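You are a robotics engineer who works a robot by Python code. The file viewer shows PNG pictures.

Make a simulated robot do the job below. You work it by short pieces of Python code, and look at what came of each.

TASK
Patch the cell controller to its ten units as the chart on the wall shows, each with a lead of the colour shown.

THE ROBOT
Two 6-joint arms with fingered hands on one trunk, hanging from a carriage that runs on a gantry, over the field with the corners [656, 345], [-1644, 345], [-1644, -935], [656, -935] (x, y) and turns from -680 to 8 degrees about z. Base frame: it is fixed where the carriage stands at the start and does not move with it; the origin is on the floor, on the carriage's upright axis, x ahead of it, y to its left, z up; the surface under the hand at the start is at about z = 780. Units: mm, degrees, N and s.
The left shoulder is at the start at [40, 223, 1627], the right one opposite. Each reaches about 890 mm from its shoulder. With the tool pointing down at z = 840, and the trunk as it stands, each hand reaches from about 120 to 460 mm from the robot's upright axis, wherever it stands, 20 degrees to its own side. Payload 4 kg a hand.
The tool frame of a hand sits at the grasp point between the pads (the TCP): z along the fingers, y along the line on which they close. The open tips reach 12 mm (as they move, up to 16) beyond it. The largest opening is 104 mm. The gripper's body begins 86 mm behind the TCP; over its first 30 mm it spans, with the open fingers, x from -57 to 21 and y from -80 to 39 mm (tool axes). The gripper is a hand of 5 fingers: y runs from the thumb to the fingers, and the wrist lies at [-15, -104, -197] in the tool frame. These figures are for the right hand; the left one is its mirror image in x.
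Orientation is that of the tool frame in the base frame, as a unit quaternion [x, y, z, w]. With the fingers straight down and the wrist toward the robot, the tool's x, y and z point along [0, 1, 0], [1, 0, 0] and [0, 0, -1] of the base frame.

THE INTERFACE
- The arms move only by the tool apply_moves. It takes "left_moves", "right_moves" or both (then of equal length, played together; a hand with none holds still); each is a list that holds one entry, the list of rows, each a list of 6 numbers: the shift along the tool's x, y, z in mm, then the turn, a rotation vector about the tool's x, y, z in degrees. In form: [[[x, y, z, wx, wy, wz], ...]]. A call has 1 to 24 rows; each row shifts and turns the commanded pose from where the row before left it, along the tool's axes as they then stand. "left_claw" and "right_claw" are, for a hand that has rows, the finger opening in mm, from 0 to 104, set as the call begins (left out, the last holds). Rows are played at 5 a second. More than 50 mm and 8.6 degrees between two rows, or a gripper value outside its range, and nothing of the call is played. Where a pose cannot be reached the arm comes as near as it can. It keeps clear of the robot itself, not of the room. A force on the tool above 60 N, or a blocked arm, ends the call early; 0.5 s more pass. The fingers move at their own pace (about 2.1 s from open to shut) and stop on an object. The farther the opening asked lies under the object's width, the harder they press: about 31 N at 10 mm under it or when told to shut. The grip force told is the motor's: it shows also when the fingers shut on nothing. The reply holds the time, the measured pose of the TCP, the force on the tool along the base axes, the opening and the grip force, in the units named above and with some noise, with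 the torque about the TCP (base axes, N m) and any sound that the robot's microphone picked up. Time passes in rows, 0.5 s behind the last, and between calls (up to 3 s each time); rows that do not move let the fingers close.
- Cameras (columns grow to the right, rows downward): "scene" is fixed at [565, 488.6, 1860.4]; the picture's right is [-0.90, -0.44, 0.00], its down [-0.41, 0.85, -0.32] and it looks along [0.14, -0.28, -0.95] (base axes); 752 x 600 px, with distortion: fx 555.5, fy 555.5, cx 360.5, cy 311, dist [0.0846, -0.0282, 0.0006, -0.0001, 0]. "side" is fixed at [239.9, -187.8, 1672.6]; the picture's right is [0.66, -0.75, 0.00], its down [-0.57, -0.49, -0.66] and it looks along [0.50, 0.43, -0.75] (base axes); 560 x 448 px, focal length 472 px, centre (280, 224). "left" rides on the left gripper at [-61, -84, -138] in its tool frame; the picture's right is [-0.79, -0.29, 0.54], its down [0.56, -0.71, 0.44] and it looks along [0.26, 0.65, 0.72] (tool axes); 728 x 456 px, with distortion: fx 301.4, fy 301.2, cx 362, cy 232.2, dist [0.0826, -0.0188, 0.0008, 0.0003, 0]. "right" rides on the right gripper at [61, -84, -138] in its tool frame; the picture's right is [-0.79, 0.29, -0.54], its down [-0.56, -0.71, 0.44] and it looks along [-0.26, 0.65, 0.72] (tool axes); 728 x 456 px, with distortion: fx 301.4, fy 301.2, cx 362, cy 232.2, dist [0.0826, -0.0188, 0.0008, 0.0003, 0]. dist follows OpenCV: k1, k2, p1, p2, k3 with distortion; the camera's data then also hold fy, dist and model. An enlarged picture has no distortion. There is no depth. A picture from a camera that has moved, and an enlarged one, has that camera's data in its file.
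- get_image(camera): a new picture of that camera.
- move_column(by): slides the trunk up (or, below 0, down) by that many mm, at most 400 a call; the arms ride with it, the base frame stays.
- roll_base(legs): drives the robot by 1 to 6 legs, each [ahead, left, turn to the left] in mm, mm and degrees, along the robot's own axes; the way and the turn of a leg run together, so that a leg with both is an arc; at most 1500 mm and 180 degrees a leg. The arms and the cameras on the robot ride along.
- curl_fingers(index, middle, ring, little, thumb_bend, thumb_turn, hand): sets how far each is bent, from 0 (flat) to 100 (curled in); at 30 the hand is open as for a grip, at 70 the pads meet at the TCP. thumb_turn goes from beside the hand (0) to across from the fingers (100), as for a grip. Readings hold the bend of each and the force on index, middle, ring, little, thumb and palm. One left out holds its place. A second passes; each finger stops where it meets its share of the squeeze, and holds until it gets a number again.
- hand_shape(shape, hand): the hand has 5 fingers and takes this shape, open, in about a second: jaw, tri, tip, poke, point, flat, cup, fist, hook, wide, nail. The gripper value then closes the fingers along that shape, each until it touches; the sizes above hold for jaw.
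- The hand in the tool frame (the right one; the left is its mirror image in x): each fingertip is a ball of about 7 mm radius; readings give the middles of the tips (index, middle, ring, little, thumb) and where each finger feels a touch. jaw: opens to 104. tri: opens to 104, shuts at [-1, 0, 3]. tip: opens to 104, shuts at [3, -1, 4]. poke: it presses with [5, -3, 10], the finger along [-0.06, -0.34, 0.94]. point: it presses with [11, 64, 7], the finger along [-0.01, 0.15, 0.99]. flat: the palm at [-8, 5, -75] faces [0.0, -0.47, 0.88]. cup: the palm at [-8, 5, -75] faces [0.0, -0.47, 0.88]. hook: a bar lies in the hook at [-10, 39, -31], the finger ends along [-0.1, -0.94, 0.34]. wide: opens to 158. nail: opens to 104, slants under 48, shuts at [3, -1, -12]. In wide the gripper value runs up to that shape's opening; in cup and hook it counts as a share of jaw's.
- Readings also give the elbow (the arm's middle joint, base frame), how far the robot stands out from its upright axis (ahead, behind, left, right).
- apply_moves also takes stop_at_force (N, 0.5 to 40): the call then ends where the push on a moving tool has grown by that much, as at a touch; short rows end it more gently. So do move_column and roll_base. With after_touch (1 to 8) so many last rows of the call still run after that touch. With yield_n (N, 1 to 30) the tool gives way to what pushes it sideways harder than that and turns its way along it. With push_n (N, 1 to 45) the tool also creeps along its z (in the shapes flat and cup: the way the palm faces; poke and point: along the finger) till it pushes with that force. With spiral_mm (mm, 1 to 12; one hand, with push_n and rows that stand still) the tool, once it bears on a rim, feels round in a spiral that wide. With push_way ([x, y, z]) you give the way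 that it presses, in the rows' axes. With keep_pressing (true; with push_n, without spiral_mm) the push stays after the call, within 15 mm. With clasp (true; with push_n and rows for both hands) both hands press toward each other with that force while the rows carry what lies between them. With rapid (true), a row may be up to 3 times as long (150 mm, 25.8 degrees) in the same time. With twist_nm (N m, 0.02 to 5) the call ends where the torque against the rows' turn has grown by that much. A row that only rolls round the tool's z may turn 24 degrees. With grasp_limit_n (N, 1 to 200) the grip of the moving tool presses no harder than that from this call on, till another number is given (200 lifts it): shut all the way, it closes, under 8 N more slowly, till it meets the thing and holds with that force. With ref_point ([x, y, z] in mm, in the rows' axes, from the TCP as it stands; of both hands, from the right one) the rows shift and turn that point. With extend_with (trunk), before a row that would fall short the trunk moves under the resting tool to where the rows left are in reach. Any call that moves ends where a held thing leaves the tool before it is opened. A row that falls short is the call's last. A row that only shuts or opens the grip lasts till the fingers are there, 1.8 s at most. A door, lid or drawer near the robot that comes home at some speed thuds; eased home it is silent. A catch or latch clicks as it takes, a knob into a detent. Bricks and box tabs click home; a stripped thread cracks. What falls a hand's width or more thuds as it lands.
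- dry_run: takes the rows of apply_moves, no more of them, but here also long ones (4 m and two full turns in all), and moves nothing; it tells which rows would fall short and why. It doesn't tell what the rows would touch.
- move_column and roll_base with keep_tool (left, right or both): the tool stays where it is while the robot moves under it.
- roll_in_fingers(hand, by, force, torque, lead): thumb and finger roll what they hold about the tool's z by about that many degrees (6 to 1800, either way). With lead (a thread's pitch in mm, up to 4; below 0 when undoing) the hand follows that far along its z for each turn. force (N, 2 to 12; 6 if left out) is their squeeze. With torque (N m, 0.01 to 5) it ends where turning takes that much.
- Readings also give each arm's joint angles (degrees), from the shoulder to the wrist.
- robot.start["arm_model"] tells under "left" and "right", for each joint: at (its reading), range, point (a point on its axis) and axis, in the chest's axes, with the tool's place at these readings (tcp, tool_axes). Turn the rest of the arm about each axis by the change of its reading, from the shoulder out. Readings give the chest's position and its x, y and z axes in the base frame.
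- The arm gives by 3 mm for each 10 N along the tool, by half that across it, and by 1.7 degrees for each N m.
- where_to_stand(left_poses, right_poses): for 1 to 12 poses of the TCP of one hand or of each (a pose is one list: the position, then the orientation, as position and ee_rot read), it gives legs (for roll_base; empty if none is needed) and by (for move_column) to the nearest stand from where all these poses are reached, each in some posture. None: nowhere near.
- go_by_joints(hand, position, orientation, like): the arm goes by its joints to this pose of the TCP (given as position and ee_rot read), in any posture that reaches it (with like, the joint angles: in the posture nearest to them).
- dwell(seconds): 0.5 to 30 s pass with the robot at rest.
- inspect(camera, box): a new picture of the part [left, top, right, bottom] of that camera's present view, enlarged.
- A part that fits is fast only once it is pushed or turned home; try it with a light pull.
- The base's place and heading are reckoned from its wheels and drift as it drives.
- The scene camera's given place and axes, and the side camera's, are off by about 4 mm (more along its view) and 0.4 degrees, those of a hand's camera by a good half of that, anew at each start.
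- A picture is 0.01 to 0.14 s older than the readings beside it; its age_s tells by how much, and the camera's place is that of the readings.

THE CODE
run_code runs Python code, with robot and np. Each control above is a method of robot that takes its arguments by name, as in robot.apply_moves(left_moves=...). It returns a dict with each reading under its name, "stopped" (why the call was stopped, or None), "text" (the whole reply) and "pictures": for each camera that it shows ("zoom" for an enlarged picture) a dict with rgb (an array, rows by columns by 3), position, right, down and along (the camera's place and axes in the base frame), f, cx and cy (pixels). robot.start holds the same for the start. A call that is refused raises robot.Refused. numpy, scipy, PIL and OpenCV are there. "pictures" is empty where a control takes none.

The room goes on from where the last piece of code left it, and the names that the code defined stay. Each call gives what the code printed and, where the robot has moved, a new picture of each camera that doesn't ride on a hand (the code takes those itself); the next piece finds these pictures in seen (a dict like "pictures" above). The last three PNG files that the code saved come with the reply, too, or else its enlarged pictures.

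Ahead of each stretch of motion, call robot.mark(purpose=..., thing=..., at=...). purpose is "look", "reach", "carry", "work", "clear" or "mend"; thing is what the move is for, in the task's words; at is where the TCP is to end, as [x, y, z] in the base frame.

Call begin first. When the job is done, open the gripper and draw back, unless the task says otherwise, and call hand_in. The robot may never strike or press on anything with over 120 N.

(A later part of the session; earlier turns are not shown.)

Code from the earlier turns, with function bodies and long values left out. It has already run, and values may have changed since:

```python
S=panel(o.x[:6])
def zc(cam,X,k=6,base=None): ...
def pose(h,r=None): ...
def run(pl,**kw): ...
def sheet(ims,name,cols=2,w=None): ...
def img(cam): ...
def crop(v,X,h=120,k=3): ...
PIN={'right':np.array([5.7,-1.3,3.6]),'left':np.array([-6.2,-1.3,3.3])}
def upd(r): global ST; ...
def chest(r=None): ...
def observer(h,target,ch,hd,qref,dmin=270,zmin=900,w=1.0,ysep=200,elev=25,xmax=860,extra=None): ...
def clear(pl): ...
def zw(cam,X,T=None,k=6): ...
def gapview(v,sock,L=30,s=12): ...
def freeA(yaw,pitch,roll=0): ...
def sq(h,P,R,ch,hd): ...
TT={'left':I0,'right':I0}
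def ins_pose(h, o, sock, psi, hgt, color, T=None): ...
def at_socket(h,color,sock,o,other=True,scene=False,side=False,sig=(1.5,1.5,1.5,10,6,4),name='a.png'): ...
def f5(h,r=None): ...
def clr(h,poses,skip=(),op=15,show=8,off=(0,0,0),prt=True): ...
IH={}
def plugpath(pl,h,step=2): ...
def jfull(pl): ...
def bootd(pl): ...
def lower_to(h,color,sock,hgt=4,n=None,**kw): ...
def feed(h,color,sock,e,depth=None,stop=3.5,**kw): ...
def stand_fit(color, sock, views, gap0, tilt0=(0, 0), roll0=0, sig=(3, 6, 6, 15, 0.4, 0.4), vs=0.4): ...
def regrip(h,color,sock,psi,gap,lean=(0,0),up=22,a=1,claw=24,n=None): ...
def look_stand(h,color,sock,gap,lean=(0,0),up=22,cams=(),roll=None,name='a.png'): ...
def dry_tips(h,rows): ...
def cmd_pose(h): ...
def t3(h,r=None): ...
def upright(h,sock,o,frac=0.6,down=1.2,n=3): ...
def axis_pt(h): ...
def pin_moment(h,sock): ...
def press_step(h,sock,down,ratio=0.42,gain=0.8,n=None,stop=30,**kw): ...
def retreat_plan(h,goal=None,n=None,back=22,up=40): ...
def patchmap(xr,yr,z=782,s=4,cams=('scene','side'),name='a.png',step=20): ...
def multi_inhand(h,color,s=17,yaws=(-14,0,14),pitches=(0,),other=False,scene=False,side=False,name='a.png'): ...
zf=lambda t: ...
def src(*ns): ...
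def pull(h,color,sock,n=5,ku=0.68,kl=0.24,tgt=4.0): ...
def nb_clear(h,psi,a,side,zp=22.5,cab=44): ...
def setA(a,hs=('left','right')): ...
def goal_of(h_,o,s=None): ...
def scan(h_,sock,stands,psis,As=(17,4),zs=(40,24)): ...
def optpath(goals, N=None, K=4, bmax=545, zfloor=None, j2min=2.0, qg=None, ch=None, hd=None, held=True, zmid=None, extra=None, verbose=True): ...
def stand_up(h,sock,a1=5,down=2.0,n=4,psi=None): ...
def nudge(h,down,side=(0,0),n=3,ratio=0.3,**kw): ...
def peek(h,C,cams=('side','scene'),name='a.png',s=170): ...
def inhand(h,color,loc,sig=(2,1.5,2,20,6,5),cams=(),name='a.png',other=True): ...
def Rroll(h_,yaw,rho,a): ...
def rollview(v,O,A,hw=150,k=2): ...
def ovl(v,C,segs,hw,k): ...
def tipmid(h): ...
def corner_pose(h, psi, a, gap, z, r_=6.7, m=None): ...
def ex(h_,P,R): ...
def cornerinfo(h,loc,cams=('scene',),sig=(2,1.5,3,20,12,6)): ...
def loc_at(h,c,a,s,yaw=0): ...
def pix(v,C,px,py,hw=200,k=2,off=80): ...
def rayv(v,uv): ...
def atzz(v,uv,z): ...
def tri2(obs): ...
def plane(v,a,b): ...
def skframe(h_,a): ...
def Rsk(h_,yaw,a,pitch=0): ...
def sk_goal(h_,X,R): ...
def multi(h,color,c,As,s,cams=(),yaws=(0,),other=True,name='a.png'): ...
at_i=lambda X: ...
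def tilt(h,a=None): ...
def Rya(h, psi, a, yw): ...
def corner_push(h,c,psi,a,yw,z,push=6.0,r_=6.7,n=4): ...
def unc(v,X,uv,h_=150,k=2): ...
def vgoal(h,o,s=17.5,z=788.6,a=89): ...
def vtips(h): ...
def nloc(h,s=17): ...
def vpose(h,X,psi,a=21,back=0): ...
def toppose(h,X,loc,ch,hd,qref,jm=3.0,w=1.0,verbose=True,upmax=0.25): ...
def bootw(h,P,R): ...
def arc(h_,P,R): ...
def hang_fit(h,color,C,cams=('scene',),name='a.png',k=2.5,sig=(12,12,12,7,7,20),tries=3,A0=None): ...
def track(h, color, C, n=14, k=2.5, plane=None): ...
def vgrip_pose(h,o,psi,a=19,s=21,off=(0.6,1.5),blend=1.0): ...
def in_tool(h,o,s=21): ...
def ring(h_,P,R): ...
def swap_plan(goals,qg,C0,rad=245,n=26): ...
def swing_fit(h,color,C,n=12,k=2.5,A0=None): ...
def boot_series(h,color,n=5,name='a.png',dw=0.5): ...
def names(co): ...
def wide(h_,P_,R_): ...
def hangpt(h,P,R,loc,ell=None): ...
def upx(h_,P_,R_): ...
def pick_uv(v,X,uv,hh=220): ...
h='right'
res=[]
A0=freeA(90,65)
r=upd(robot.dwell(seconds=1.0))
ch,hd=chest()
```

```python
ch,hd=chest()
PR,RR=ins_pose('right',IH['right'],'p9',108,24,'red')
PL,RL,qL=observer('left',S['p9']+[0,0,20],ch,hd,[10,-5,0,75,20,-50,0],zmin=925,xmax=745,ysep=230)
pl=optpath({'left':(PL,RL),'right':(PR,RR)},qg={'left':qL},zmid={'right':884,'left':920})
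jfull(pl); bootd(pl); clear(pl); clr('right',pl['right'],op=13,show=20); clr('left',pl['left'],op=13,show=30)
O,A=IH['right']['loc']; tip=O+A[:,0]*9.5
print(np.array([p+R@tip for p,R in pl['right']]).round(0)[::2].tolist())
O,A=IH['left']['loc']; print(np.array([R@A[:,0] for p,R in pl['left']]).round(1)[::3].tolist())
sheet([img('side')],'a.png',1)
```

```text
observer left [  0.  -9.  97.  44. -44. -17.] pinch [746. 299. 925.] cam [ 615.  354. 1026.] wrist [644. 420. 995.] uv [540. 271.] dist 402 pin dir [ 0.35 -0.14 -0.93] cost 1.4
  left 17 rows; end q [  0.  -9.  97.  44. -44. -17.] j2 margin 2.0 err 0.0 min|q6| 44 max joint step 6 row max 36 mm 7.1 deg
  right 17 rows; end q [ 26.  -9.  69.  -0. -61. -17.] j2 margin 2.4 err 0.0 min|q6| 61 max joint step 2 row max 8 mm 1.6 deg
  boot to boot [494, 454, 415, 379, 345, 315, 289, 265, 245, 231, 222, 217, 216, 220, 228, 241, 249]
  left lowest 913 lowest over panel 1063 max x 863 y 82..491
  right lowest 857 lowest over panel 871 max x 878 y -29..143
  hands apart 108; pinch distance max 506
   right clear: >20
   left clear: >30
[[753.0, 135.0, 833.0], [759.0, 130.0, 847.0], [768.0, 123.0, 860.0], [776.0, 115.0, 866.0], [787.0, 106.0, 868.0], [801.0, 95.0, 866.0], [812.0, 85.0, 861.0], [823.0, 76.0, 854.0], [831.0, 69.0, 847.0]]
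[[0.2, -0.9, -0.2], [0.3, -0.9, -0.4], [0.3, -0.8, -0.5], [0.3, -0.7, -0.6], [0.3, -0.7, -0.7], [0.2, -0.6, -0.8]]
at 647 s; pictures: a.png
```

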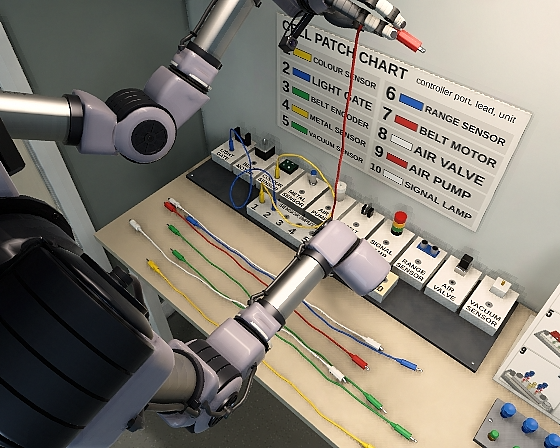

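```python
pl=optpath({'left':(PL,RL),'right':(PR,RR)},qg={'left':qL},zmid={'right':880,'left':920},N=20)
robot.mark(purpose='carry',thing='red plug to port 9',at=[float(v) for v in pl['right'][-1][0]])
r=run(pl); f5('right'); t3('right'); f5('left'); t3('left')
IH['right']=at_socket('right','red','p9',IH['right'],sig=(2,1.5,1.5,10,6,6))
```

```text
right t 651.8 w 7.7 ff [4.0, 2.6, 0.0, 0.0, 5.1, 0.0] F [0.0, 0.5, 0.0] grip pt [831.1  65.6 877.2] []
   tips [[5.7, 11.5, 3.5], [-9.3, 8.7, 3.3], [-0.3, -10.5, 2.3]] touch [[3.5, 6.9, 3.4], [-4.9, 7.2, 3.3], [-1.3, -5.0, 2.9]] tq [0.02, -0.02, 0.01]
  left t 651.8 w 0.0 ff [4.3, 1.7, 0.0, 0.0, 4.7, 0.1] F [-0.6, -0.2, -0.3] grip pt [751.2 307.1 919.9] []
   tips [[-5.9, 5.3, 4.4], [9.1, -0.1, 2.1], [1.8, -6.5, 3.0]] touch [[-1.9, 2.0, 4.9], [5.0, -0.8, 3.8], [0.8, -2.3, 4.1]] tq [0.01, 0.0, 0.01]
right 17 marks, residual med 0.04 max 0.21 panel-odom at pinch [ 0.25 -0.13 -0.86] rot [ 0.13  0.1  -0.09]
left 18 marks, residual med 0.04 max 0.27 panel-odom at pinch [-1.38 -1.1   1.11] rot [-0.06  0.16 -0.09]
right x [-0.26 -1.14  0.63  0.6  -0.52 -1.39 -0.1  -0.49  0.34] sd [0.66 0.43 0.18 1.61 0.4  0.35 0.42 0.58 0.51] [(43, 121), (54, 142)] 
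   tip [832.07  67.6  844.85] dir [-0.02 -0.   -1.  ] tilt 1.2 in tool: O [ 0.52  2.24 25.64] d [0.03 0.02 1.  ]
   pinch 22.7 behind the front; axis - pinch (base) [ 2.07 -2.36 -0.03]
   tip - socket [ 0.   -1.72 22.88]
at 652 s; pictures: scene, side, a.png
```

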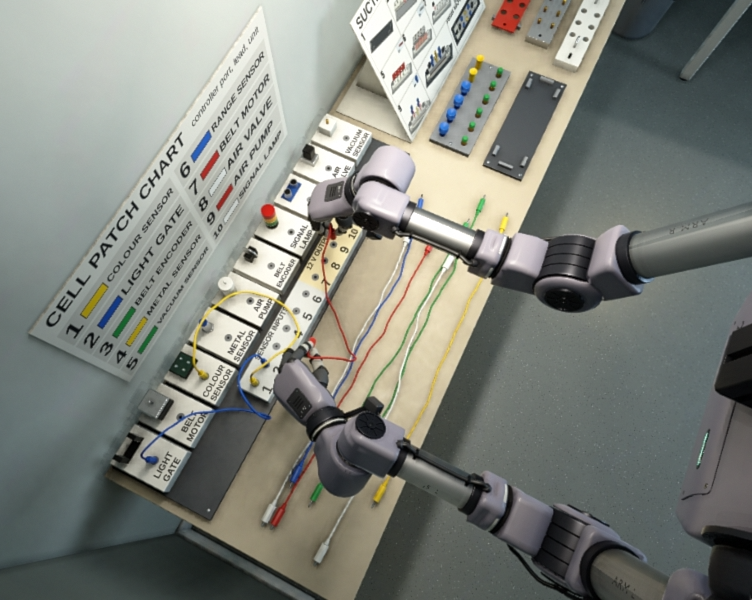

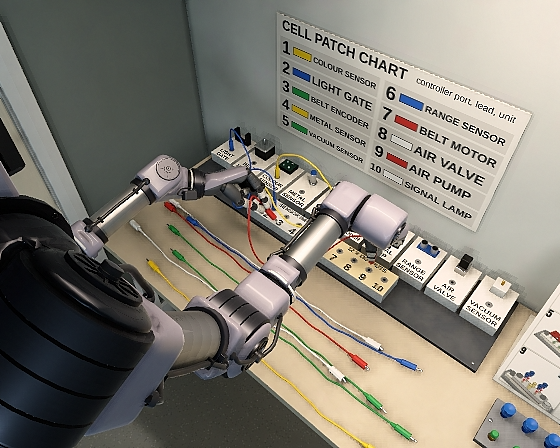

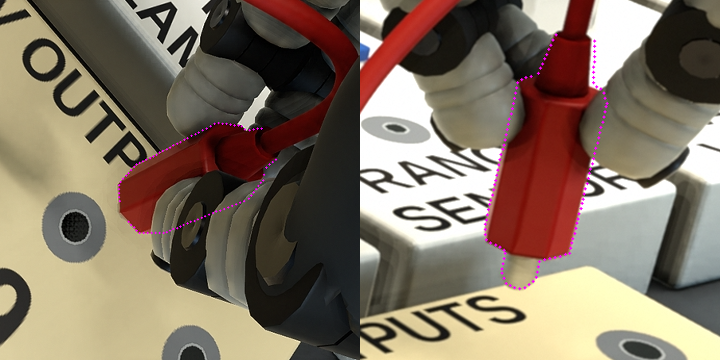

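```python
o=multi('left','red',(1.5,1,3.5),(0,15,30),38,cams=('scene','side'),yaws=(-10,5),other=False)
C=pose('left')[0]; vs=[zc('scene',C,6),zc('side',C,6)]; sheet(vs,'b.png',2)
```

```text
left x [-3.4   3.99  2.27 14.22  9.89  8.84  0.61  1.34 -0.7 ] sd [0.67 0.51 0.24 1.92 0.42 0.6  0.53 0.44 0.57] [(34, 108), (13, 49), (42, 62)] 
   tip [763.14 279.36 888.6 ] dir [ 0.26 -0.52 -0.81] tilt 35.6 in tool: O [ 2.14  0.35 38.27] d [ 0.17 -0.05  0.98]
   a=10 yaw -3 tips behind front [35.  34.4 34.4] tips off axis [  2.1 -13.1  -5.7]
at 652 s; pictures: a.png, b.png
```

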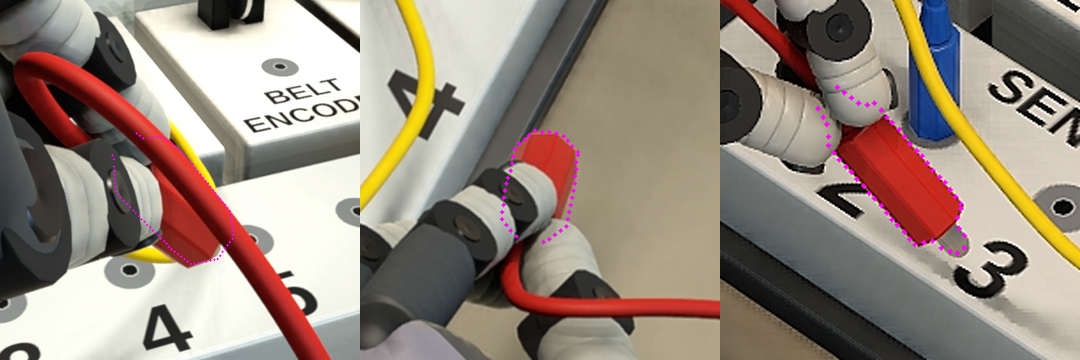

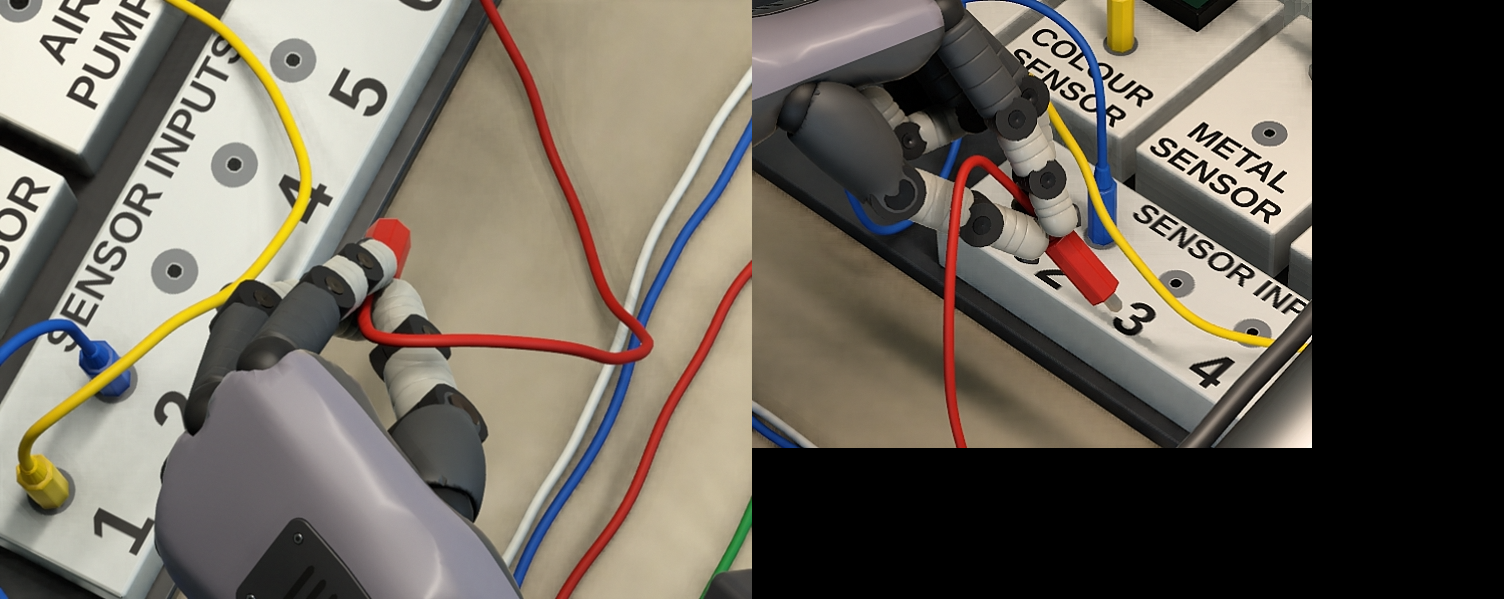

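```python
robot.mark(purpose='mend',thing='steady the left hand hold on the red plug',at=[float(v) for v in pose('left')[0]])
r=upd(robot.curl_fingers(hand='left',index=71,middle=71,thumb_bend=70.5,thumb_turn=100)); f5('left'); t3('left'); print(r['left_bend'],r['left_grip_force'])
h='right'
robot.mark(purpose='carry',thing='red plug to port 9',at=[float(v) for v in pose(h)[0]-[0,0,19]])
e=lower_to(h,'red','p9',4); f5(h); t3(h); f5('left'); t3('left')
C=pose('left')[0]; vs=[zc('scene',C,6),zc('side',C,6)]; sheet(vs,'b.png',2)
```

```text
left t 653.0 w 3.3 ff [0.0, 0.1, 0.1, 0.1, 0.0, 0.0] F [-0.6, 0.0, 0.1] grip pt [751.1 306.8 920.2] []
   tips [[-6.0, 8.4, 5.4], [9.2, 0.8, 2.8], [0.2, -9.4, 2.8]] touch [None, None, None] tq [-0.02, 0.01, 0.01]
[67.0, 72.0, 100.0, 100.0, 70.0, 100.0] 0.0
   right clear: >6
  right t 654.1 w 7.7 ff 3.8 5.2 F [0.2, 0.2, -0.3] tips [[5.7, 11.5, 3.5], [-0.3, -10.5, 2.3]]  I off(up-side,axial) [1.3 1.5] T off(up-side,axial) [0.5 1.1] pinch [826.5  74.4 857.6]  
   tracking [-0.7 -0.2 -0.3]
right 16 marks, residual med 0.05 max 0.13 panel-odom at pinch [-0.42  0.9  -1.19] rot [ 0.06  0.25 -0.11]
left 19 marks, residual med 0.04 max 0.18 panel-odom at pinch [-1.19 -1.18  1.12] rot [-0.03  0.16 -0.11]
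right x [-0.6   0.38  1.05  4.58  0.48 -0.89 -0.11 -0.35  0.23] sd [0.56 0.4  0.14 2.19 0.31 0.36 0.42 0.56 0.47] [(48, 121), (24, 136)] 
   tip [830.49  69.4  825.84] dir [-0.02  0.01 -1.  ] tilt 1.3 in tool: O [-0.39  2.06 25.06] d [0.04 0.01 1.  ]
   pinch 22.0 behind the front; axis - pinch (base) [ 2.54 -3.44 -0.06]
   tip - socket [-1.58  0.08  3.86]
  right t 654.1 w 7.7 ff [3.8, 2.5, 0.0, 0.1, 5.2, 0.0] F [0.2, 0.2, -0.3] grip pt [829.8  67.1 858. ] []
   tips [[5.7, 11.5, 3.5], [-9.3, 8.7, 3.3], [-0.3, -10.5, 2.3]] touch [[3.9, 6.6, 4.1], [-4.1, 7.1, 2.6], [-1.2, -5.8, 3.2]] tq [0.02, -0.01, 0.03]
  left t 654.1 w 3.1 ff [0.0, 0.0, 0.0, 0.0, 0.0, 0.1] F [-1.0, -0.7, 1.3] grip pt [751.1 306.8 920.2] []
   tips [[-6.0, 8.4, 5.4], [9.5, 4.7, 2.0], [-0.5, -8.7, 2.7]] touch [None, None, None] tq [0.0, -0.01, 0.03]
at 654 s; pictures: scene, side, a.png, b.png
```

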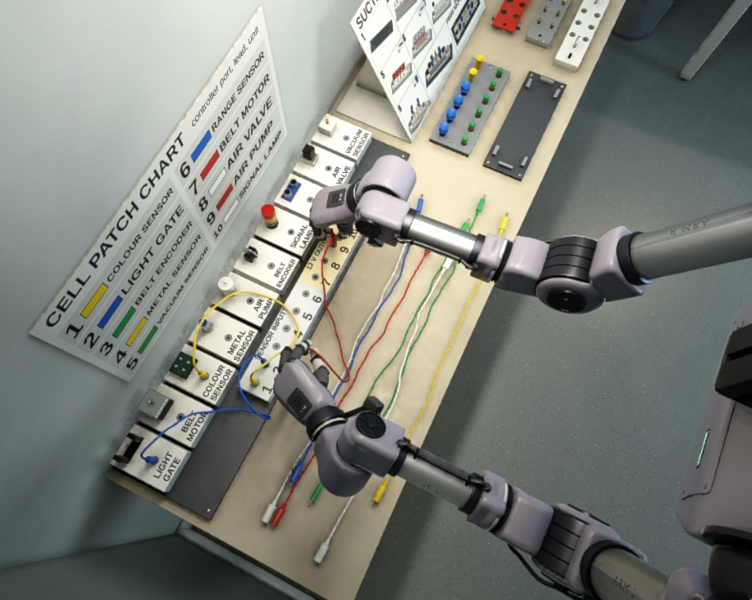

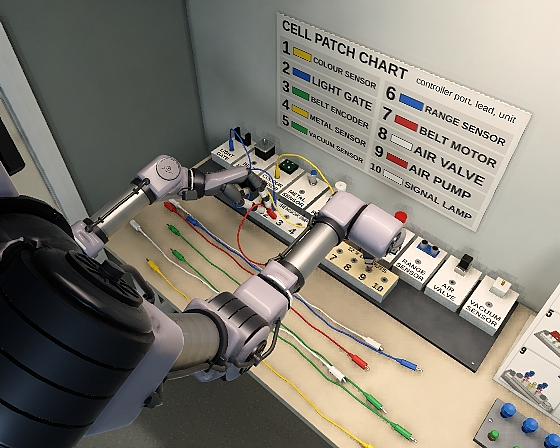

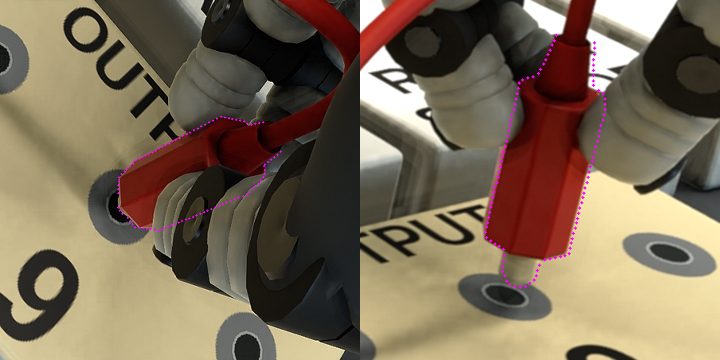

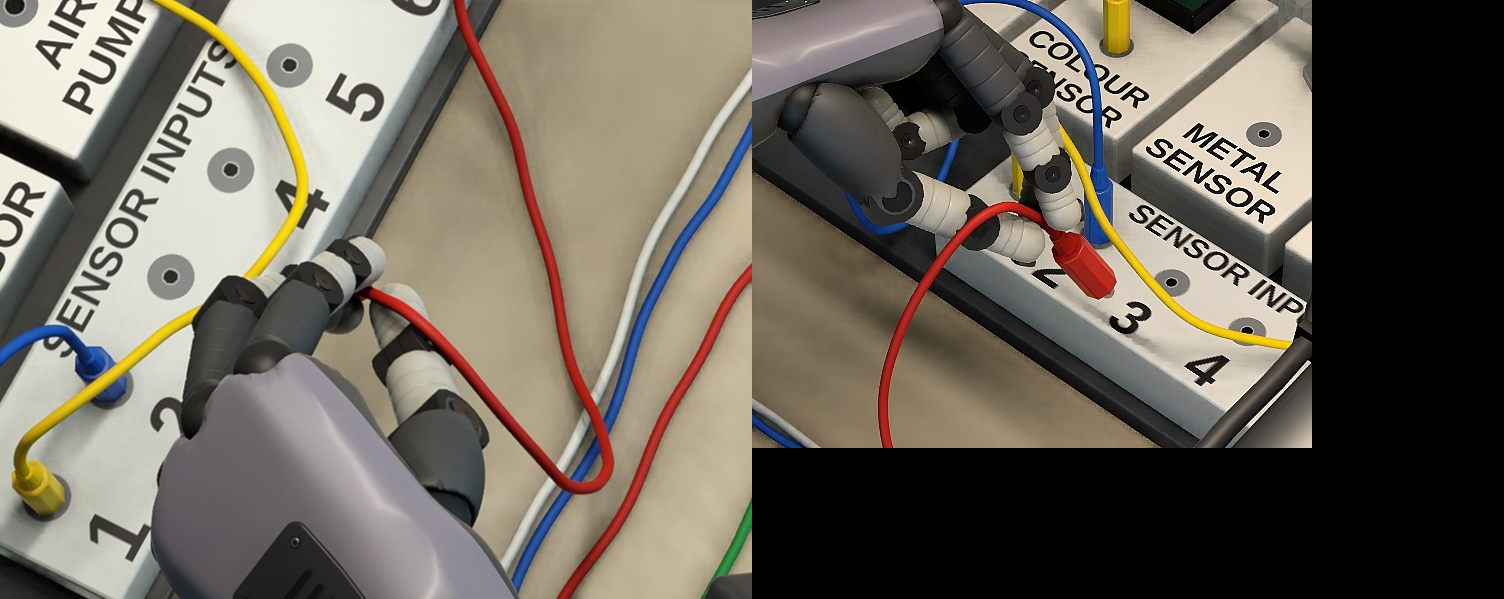

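```python
C=pose('left')[0]+[0,-3,-8]; vs=[zw('left',C,TT['left'],3),zc('scene',C,6),zc('side',C,6)]; 
sheet([vs[0]['rgb'],crop(vs[1],C,110,2),crop(vs[2],C,110,2)],'a.png',3)
r=robot.get_image(camera='left'); print([k for k in r.keys()]); 
if 'left_fingertips' in r: print(r['left_fingertips'],r['left_bend'])
```

```text
['stopped', 'text', 'taken', 'pictures']
at 654 s; pictures: none, as the robot has not moved
```

View a.png

```text
The path a.png is not an absolute path, it should start with `/`. Maybe you meant /a.png?
```

```python
import os; print(os.getcwd())
sheet([vs[0]['rgb'],crop(vs[1],C,110,2),crop(vs[2],C,110,2)],'c.png',3); print(r['text'],r['taken'])
```

```text
/workdir/runs/start0
taken
at 654 s; pictures: none, as the robot has not moved
```

View /workdir/runs/start0/c.png

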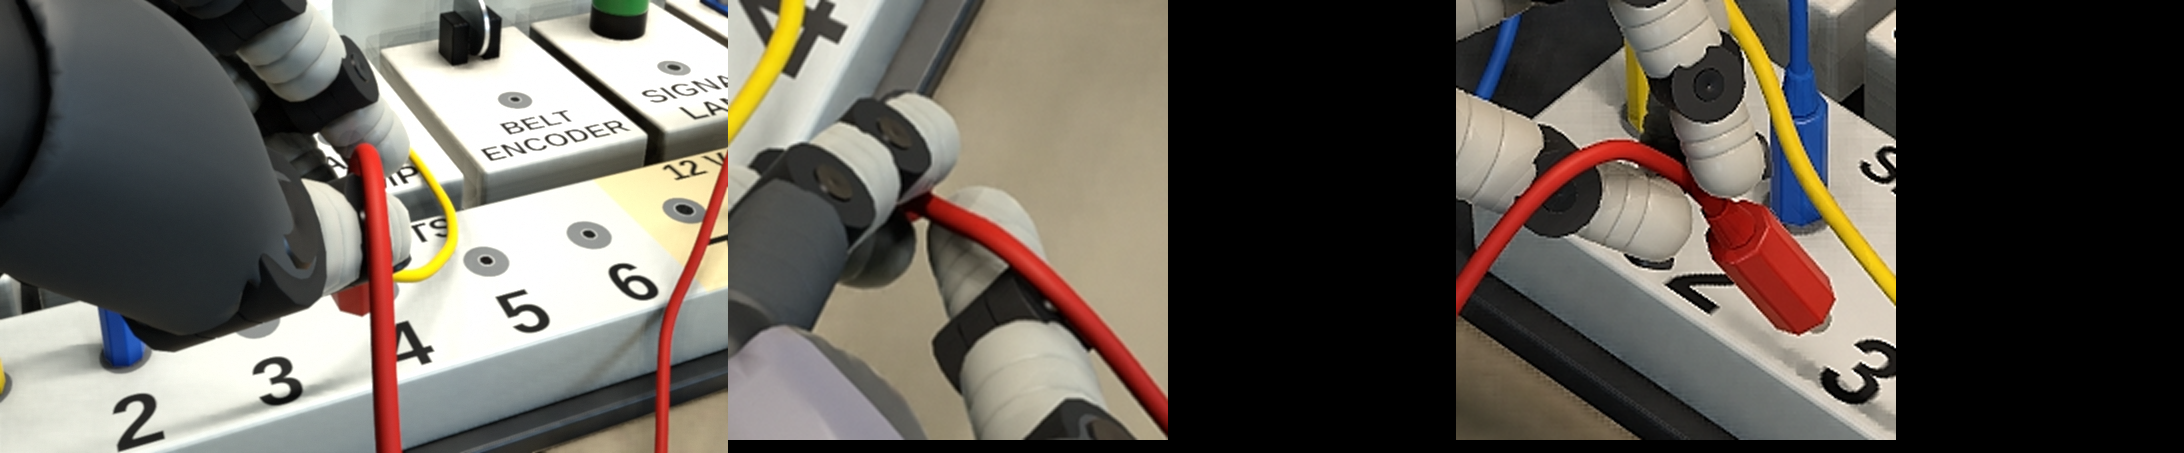

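```python
robot.mark(purpose='mend',thing='pinch the red lead in the left hand',at=[float(v) for v in pose('left')[0]])
r=upd(robot.apply_moves(left_moves=[[[0]*6]*2],grasp_limit_n=200)); f5('left'); t3('left'); print(r['left_bend'],r['left_grip_force'])
C=pose('left')[0]+[0,-3,-8]; vs=[zw('left',C,TT['left'],3),zc('scene',C,6),zc('side',C,6)]; 
sheet([crop(vs[0],C,220,1),crop(vs[1],C,110,2),crop(vs[2],C,110,2)],'a.png',3)
```

```text
left t 654.6 w 3.1 ff [0.1, 0.0, 0.0, 0.0, 0.1, 0.1] F [0.1, 0.1, -0.6] grip pt [751.1 306.8 920.2] []
   tips [[-6.0, 8.4, 5.4], [9.5, 4.7, 2.0], [-0.5, -8.7, 2.7]] touch [None, None, None] tq [0.01, -0.02, 0.02]
[67.0, 71.0, 100.0, 100.0, 70.0, 100.0] 0.1
at 655 s; pictures: scene, side, a.png
```

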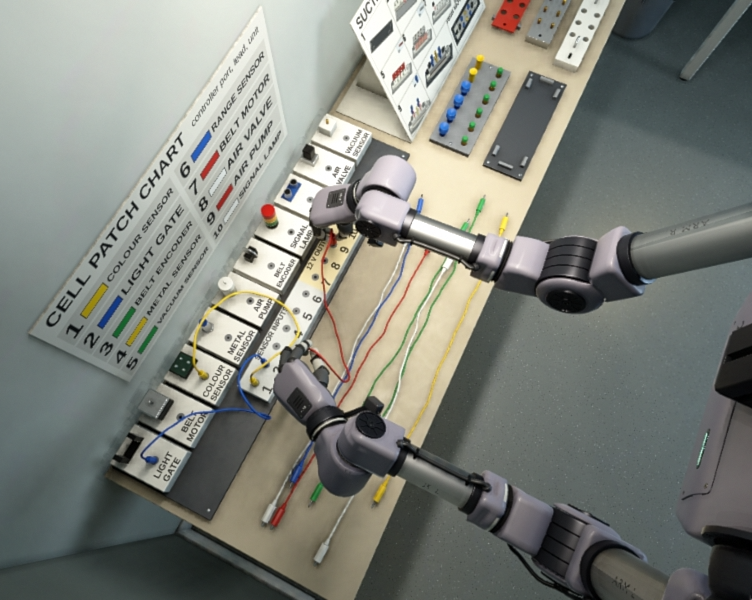

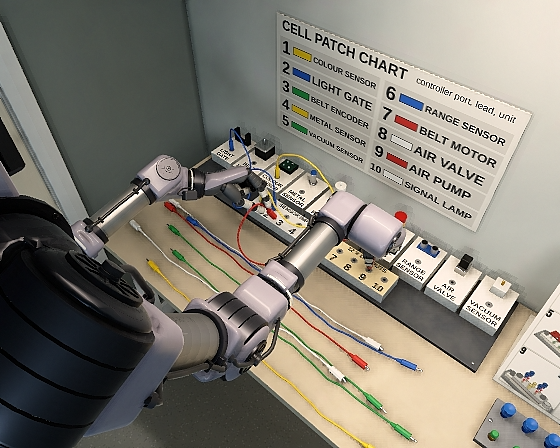

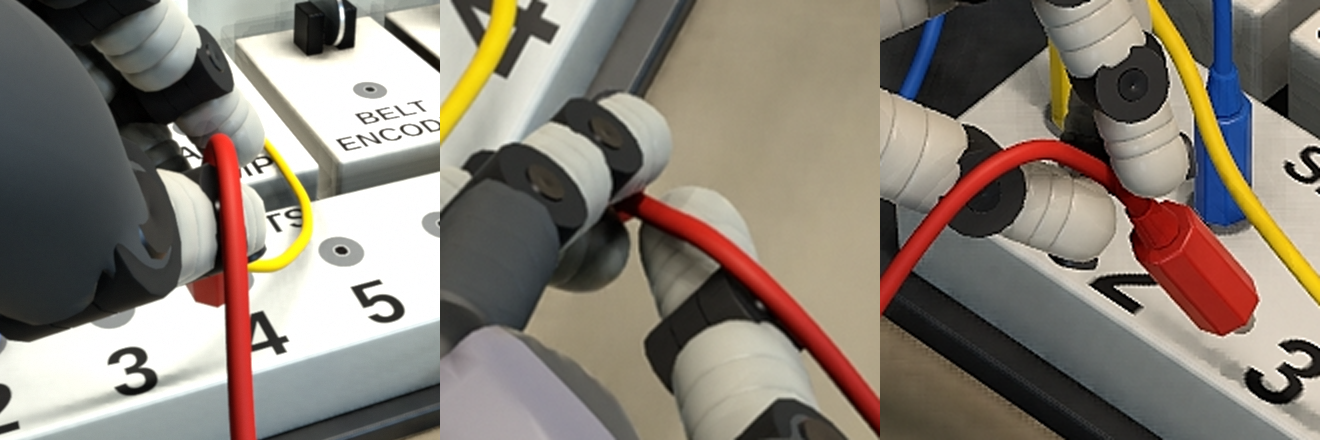

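```python
r=upd(robot.curl_fingers(hand='left',index=70.5,thumb_bend=70.3)); f5('left'); t3('left'); print(r['left_bend'],r['left_grip_force'])
vs=[zw('left',C,TT['left'],3),zc('scene',C,6),zc('side',C,6)]; 
sheet([crop(vs[0],C,220,1),crop(vs[1],C,110,2),crop(vs[2],C,110,2)],'a.png',3)
```

```text
left t 655.5 w 1.7 ff [0.0, 0.0, 0.0, 0.0, 0.0, 0.1] F [-0.5, 0.3, -0.5] grip pt [751.1 306.8 920.2] []
   tips [[-6.1, 7.7, 4.4], [9.5, 4.7, 2.0], [1.1, -7.9, 3.1]] touch [None, None, None] tq [-0.05, -0.01, 0.01]
[69.0, 71.0, 100.0, 100.0, 70.0, 100.0] 0.0
at 656 s; pictures: scene, side, a.png
```

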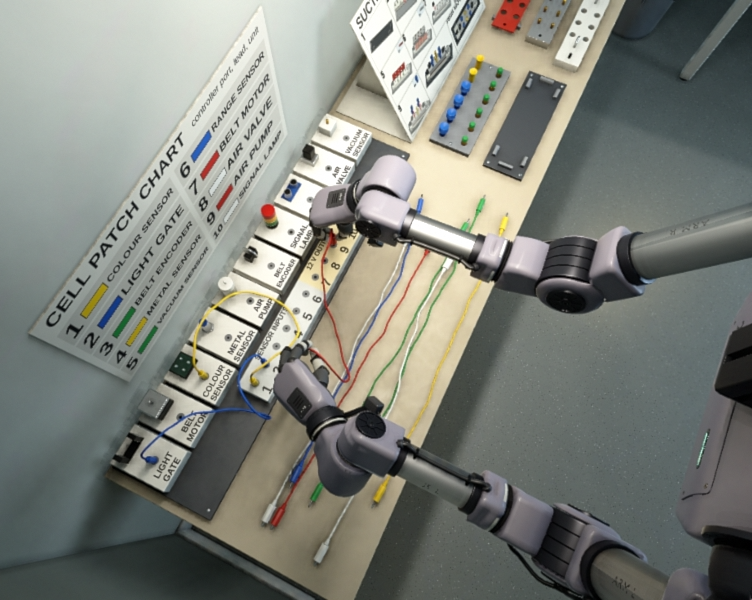

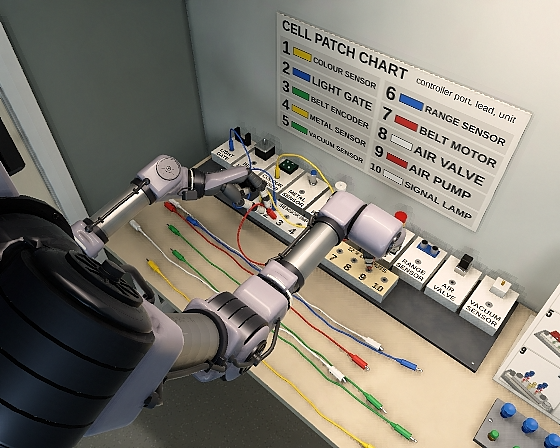

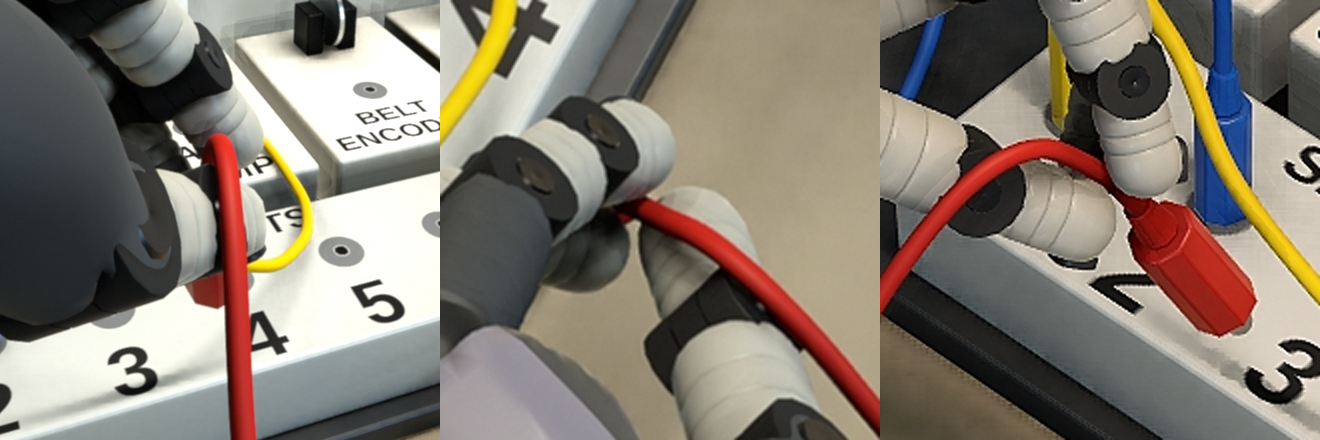

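```python
h='right'
e=feed(h,'red','p9',np.array([-1.7,0.1,3.9]),depth=5,stop=3); f5(h); t3(h)
o=IH[h]; sheet(o['ov']+[gapview(o['views'][1],'p9',L=48,s=7)],'a.png',4)
```

```text
right t 657.5 w 7.4 ff 4.1 5.4 F [-0.6, 0.0, -0.1] tips [[5.7, 11.5, 3.5], [0.7, -10.3, 3.6]]  I off(up-side,axial) [1.  1.6] T off(up-side,axial) [2.3 0.5] pinch [827.8  74.5 853.6] stopped in row 6 (right hand): the force on the tool changed by as much as was asked; the commanded pose now lies on the row's line, as far along as the tool got 
   moved [ 1.2 -0.3 -4.3]
right 16 marks, residual med 0.05 max 0.11 panel-odom at pinch [ 0.85 -0.43 -0.41] rot [ 0.04  0.06 -0.06]
left 17 marks, residual med 0.03 max 0.13 panel-odom at pinch [-1.2  -1.3   1.12] rot [-0.03  0.15 -0.1 ]
right x [ 2.8  -0.24 -0.53  4.71  0.12 -1.75 -0.08 -0.33 -0.02] sd [0.65 0.45 0.14 1.31 0.28 0.34 0.4  0.57 0.5 ] [(50, 126), (48, 136)] 
   tip [832.13  68.85 819.62] dir [-0.05  0.01 -1.  ] tilt 2.9 in tool: O [ 0.53  1.59 27.82] d [ 0.06 -0.02  1.  ]
   pinch 24.1 behind the front; axis - pinch (base) [ 2.62 -3.4  -0.16]
   tip - socket [ 0.06 -0.47 -2.36]
  right t 657.5 w 7.4 ff [4.1, 2.9, 0.1, 0.0, 5.4, 0.0] F [-0.6, 0.0, -0.1] grip pt [831.1  67.2 854. ] ["stopped in row 6 (right hand): the force on the tool changed by as much as was asked; the commanded pose now lies on the row's line, as far along as the tool got"]
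   tips [[5.7, 11.5, 3.5], [-9.3, 8.7, 3.3], [0.7, -10.3, 3.6]] touch [[4.1, 7.5, 4.3], [-4.7, 5.0, 3.0], [-1.6, -4.7, 3.2]] tq [0.01, 0.02, 0.01]
at 658 s; pictures: scene, side, a.png
```

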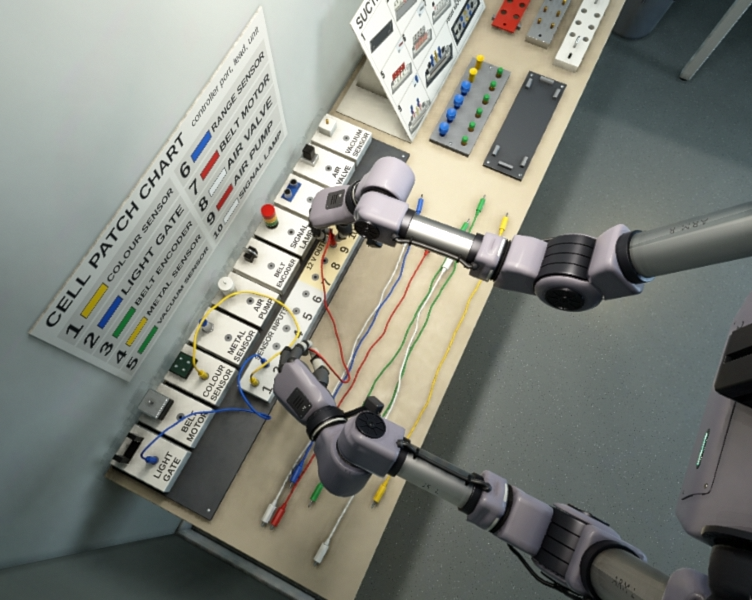

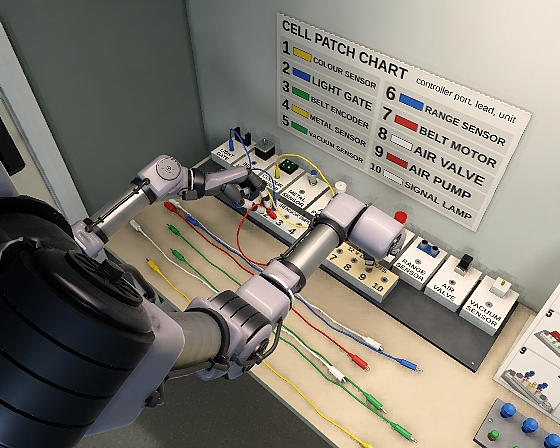

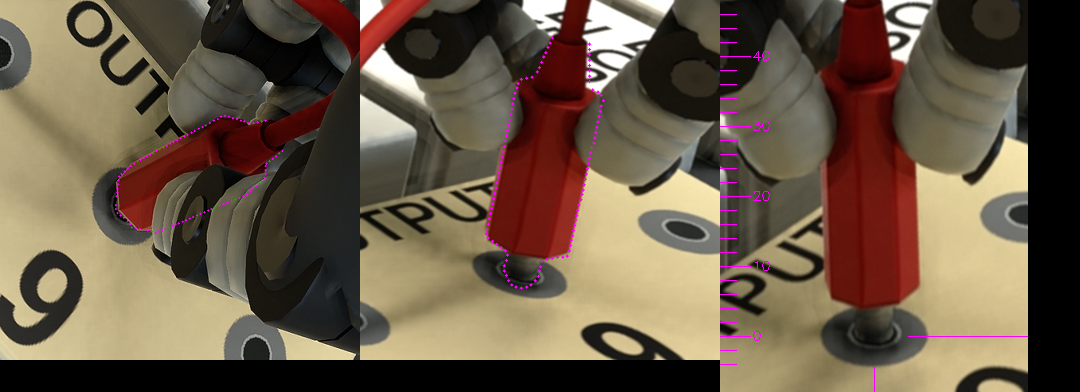

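```python
robot.mark(purpose='work',thing='press red plug home in port 9',at=[float(v) for v in pose(h)[0]-[0,0,12]])
r=upd(robot.curl_fingers(hand='right',index=71.2,middle=72,thumb_bend=71.6)); f5(h); t3(h); print(r['right_bend'],r['right_grip_force'])
ff=r['right_finger forces']
if min(ff[0],ff[1])>2.5 and ff[4]>7:
    r=nudge(h,7,side=(-1.3,0.3),n=3,ratio=0.36,stop_at_force=20); f5(h); t3(h)
IH[h]=at_socket(h,'red','p9',IH[h],sig=(3,1.5,1.5,5,4,4))
o=IH[h]; sheet(o['ov']+[gapview(o['views'][1],'p9',L=48,s=7)],'a.png',4)
```

```text
right t 658.4 w 6.1 ff [8.8, 16.0, 0.1, 0.0, 20.7, 0.0] F [-0.8, 0.0, 1.8] grip pt [832.2  67.1 853.1] []
   tips [[5.7, 8.8, 3.9], [-10.1, 5.4, 1.8], [0.3, -10.5, 3.2]] touch [[4.2, 6.1, 5.0], [-6.2, 3.3, 6.2], [-0.8, -6.1, 4.5]] tq [0.02, 0.0, -0.02]
[67.0, 71.0, 99.0, 100.0, 70.0, 100.0] 22.6
  right t 659.4 w 6.1 ff 10.2 20.9 F [2.1, -0.3, 7.9] tips [[6.9, 10.5, 5.4], [1.0, -11.2, 4.2]]  I off(up-side,axial) [1.9 2.1] T off(up-side,axial) [ 1.1 -0.3] pinch [827.6  72.8 850.6]  
  right t 659.4 w 6.1 ff [10.2, 18.1, 0.0, 0.1, 20.9, 0.0] F [2.1, -0.3, 7.9] grip pt [830.8  65.5 851. ] []
   tips [[6.9, 10.5, 5.4], [-10.1, 5.4, 1.8], [1.0, -11.2, 4.2]] touch [[4.3, 5.3, 6.2], [-6.5, 3.1, 7.0], [0.2, -5.7, 3.6]] tq [0.0, -0.07, 0.04]
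right 17 marks, residual med 0.05 max 0.18 panel-odom at pinch [-0.03  0.41  0.13] rot [ 0.07  0.11 -0.09]
left 15 marks, residual med 0.05 max 0.22 panel-odom at pinch [ 0.84 -2.04  2.18] rot [-0.04  0.13 -0.04]
right x [-0.14 -0.57 -0.08  2.36  2.7   2.75 -0.33 -0.28 -0.03] sd [0.74 0.55 0.11 1.8  0.4  0.56 0.42 0.6  0.55] [(43, 119), (24, 134)] 
   tip [831.9   69.2  817.33] dir [ 0.01  0.05 -1.  ] tilt 2.9 in tool: O [ 1.2   2.22 27.61] d [0.08 0.05 1.  ]
   pinch 22.6 behind the front; axis - pinch (base) [ 2.85 -3.81 -0.14]
   tip - socket [-0.16 -0.12 -4.65]
at 659 s; pictures: scene, side, a.png
```

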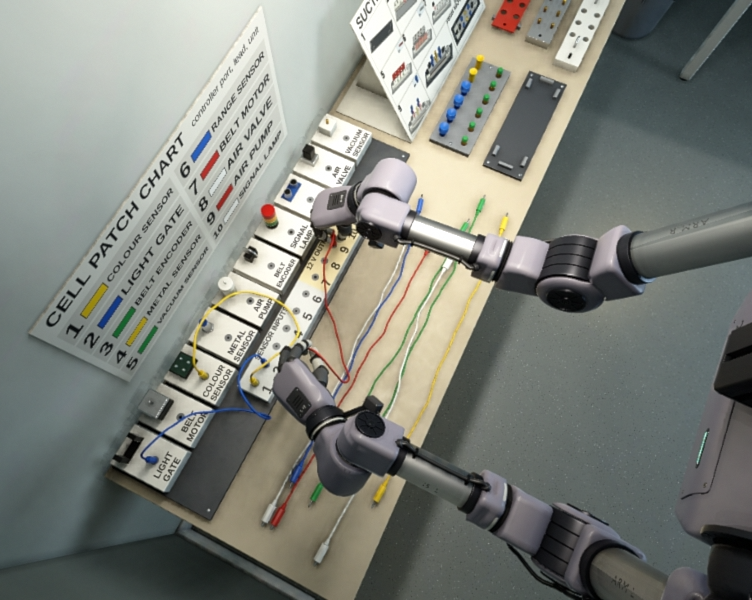

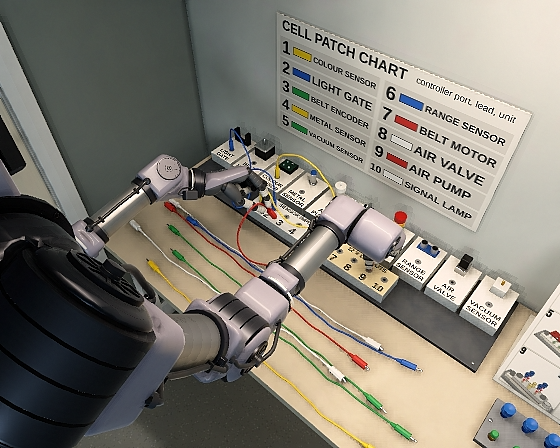

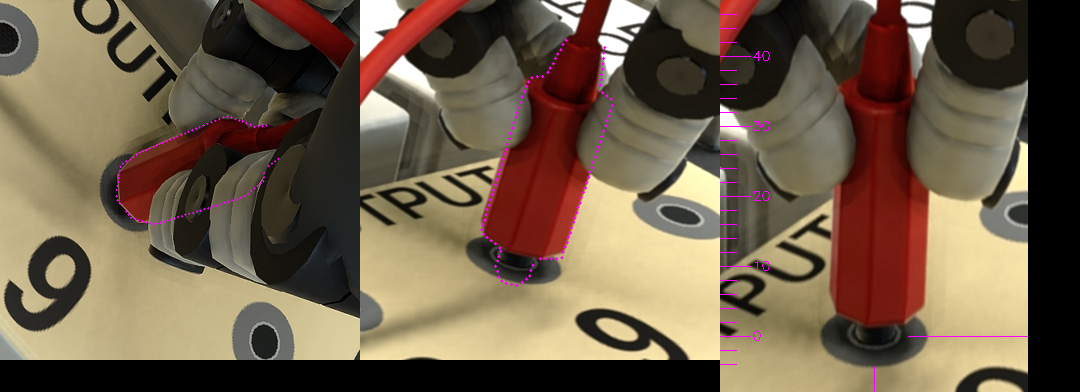

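```python
r=nudge(h,9,side=(0.9,1.5),n=3,ratio=0.15,stop_at_force=20); f5(h); t3(h)
IH[h]=at_socket(h,'red','p9',IH[h],sig=(3,1.5,1.5,5,4,4))
o=IH[h]; sheet(o['ov']+[gapview(o['views'][1],'p9',L=48,s=7)],'a.png',4)
```

```text
right t 660.5 w 6.8 ff 10.0 17.6 F [2.0, -1.0, 10.0] tips [[6.8, 8.5, 4.2], [0.3, -11.9, 2.1]]  I off(up-side,axial) [2.4 1.4] T off(up-side,axial) [ 1.8 -0.1] pinch [828.7  74.4 844.2]  ['heard: snap']
  right t 660.5 w 6.8 ff [10.0, 16.6, 0.1, 0.1, 17.6, 0.0] F [2.0, -1.0, 10.0] grip pt [831.9  67.1 844.6] ['heard: snap']
   tips [[6.8, 8.5, 4.2], [-10.4, 4.4, 2.8], [0.3, -11.9, 2.1]] touch [[4.0, 4.6, 4.2], [-5.6, 2.0, 5.6], [-1.3, -6.3, 1.4]] tq [-0.05, -0.09, 0.02]
right 18 marks, residual med 0.06 max 0.12 panel-odom at pinch [ 0.79 -0.55 -1.54] rot [0.16 0.2  0.02]
left 18 marks, residual med 0.04 max 0.24 panel-odom at pinch [ 0.71 -1.95  2.14] rot [-0.04  0.12 -0.04]
right x [-2.81 -1.51 -0.14  1.5  -1.66  0.17 -0.28 -0.49  0.24] sd [0.72 0.54 0.13 1.23 0.32 0.45 0.41 0.58 0.51] [(36, 121), (50, 131)] 
   tip [832.44  69.2  812.3 ] dir [ 0.01  0.02 -1.  ] tilt 1.4 in tool: O [ 1.39  0.64 24.84] d [0.05 0.04 1.  ]
   pinch 21.6 behind the front; axis - pinch (base) [ 2.52 -2.61 -0.  ]
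   tip - socket [ 0.37 -0.12 -9.68]
at 661 s; pictures: scene, side, a.png
```

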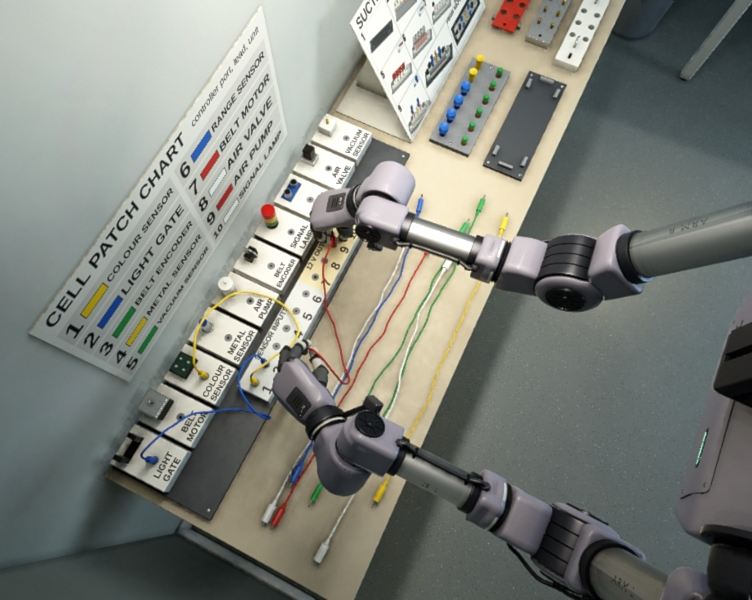

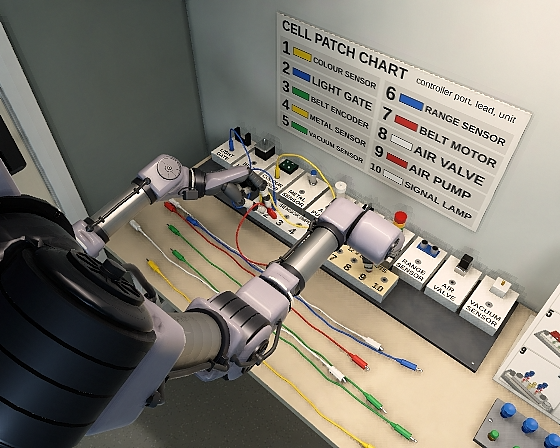

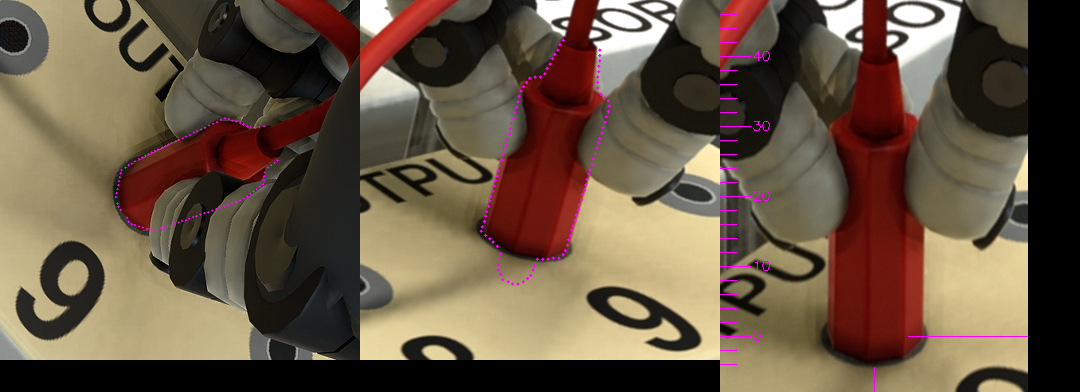

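```python
robot.mark(purpose='work',thing='light pull on red plug in port 9',at=[float(v) for v in pose(h)[0]+[0,0,3]])
r=nudge(h,-6.3,side=(0.3,-0.3),n=4,ratio=0.1); f5(h); t3(h)
IH[h]=at_socket(h,'red','p9',IH[h],sig=(3,1.5,1.5,5,4,4))
o=IH[h]; sheet(o['ov']+[gapview(o['views'][1],'p9',L=48,s=7)],'a.png',4)
```

```text
right t 661.6 w 7.1 ff 10.2 17.8 F [3.7, -1.3, -1.2] tips [[5.0, 11.1, 4.8], [-0.2, -10.3, 2.1]]  I off(up-side,axial) [0.1 0.9] T off(up-side,axial) [0.4 0.1] pinch [828.   73.  843.2]  
  right t 661.6 w 7.1 ff [10.2, 18.3, 0.0, 0.0, 17.8, 0.0] F [3.7, -1.3, -1.2] grip pt [831.2  65.7 843.6] []
   tips [[5.0, 11.1, 4.8], [-10.2, 7.1, 2.4], [-0.2, -10.3, 2.1]] touch [[4.5, 6.7, 5.4], [-6.2, 3.9, 6.9], [-0.6, -5.2, 2.2]] tq [0.0, -0.16, 0.02]
right 18 marks, residual med 0.05 max 0.14 panel-odom at pinch [-0.18 -0.64 -0.38] rot [ 0.08  0.09 -0.08]
left 18 marks, residual med 0.03 max 0.24 panel-odom at pinch [ 0.86 -1.98  2.12] rot [-0.05  0.11 -0.04]
right x [-0.3   1.13 -1.9  -9.31 -1.    0.26  0.07 -0.14  0.07] sd [0.7  0.5  0.09 1.26 0.27 0.43 0.4  0.57 0.51] [(49, 119), (56, 130)] 
   tip [832.55  69.16 812.65] dir [ 0.01  0.   -1.  ] tilt 0.6 in tool: O [ 2.13  2.49 24.43] d [0.03 0.03 1.  ]
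   pinch 21.0 behind the front; axis - pinch (base) [ 1.7  -0.47  0.02]
   tip - socket [ 0.49 -0.16 -9.33]
at 662 s; pictures: scene, side, a.png
```

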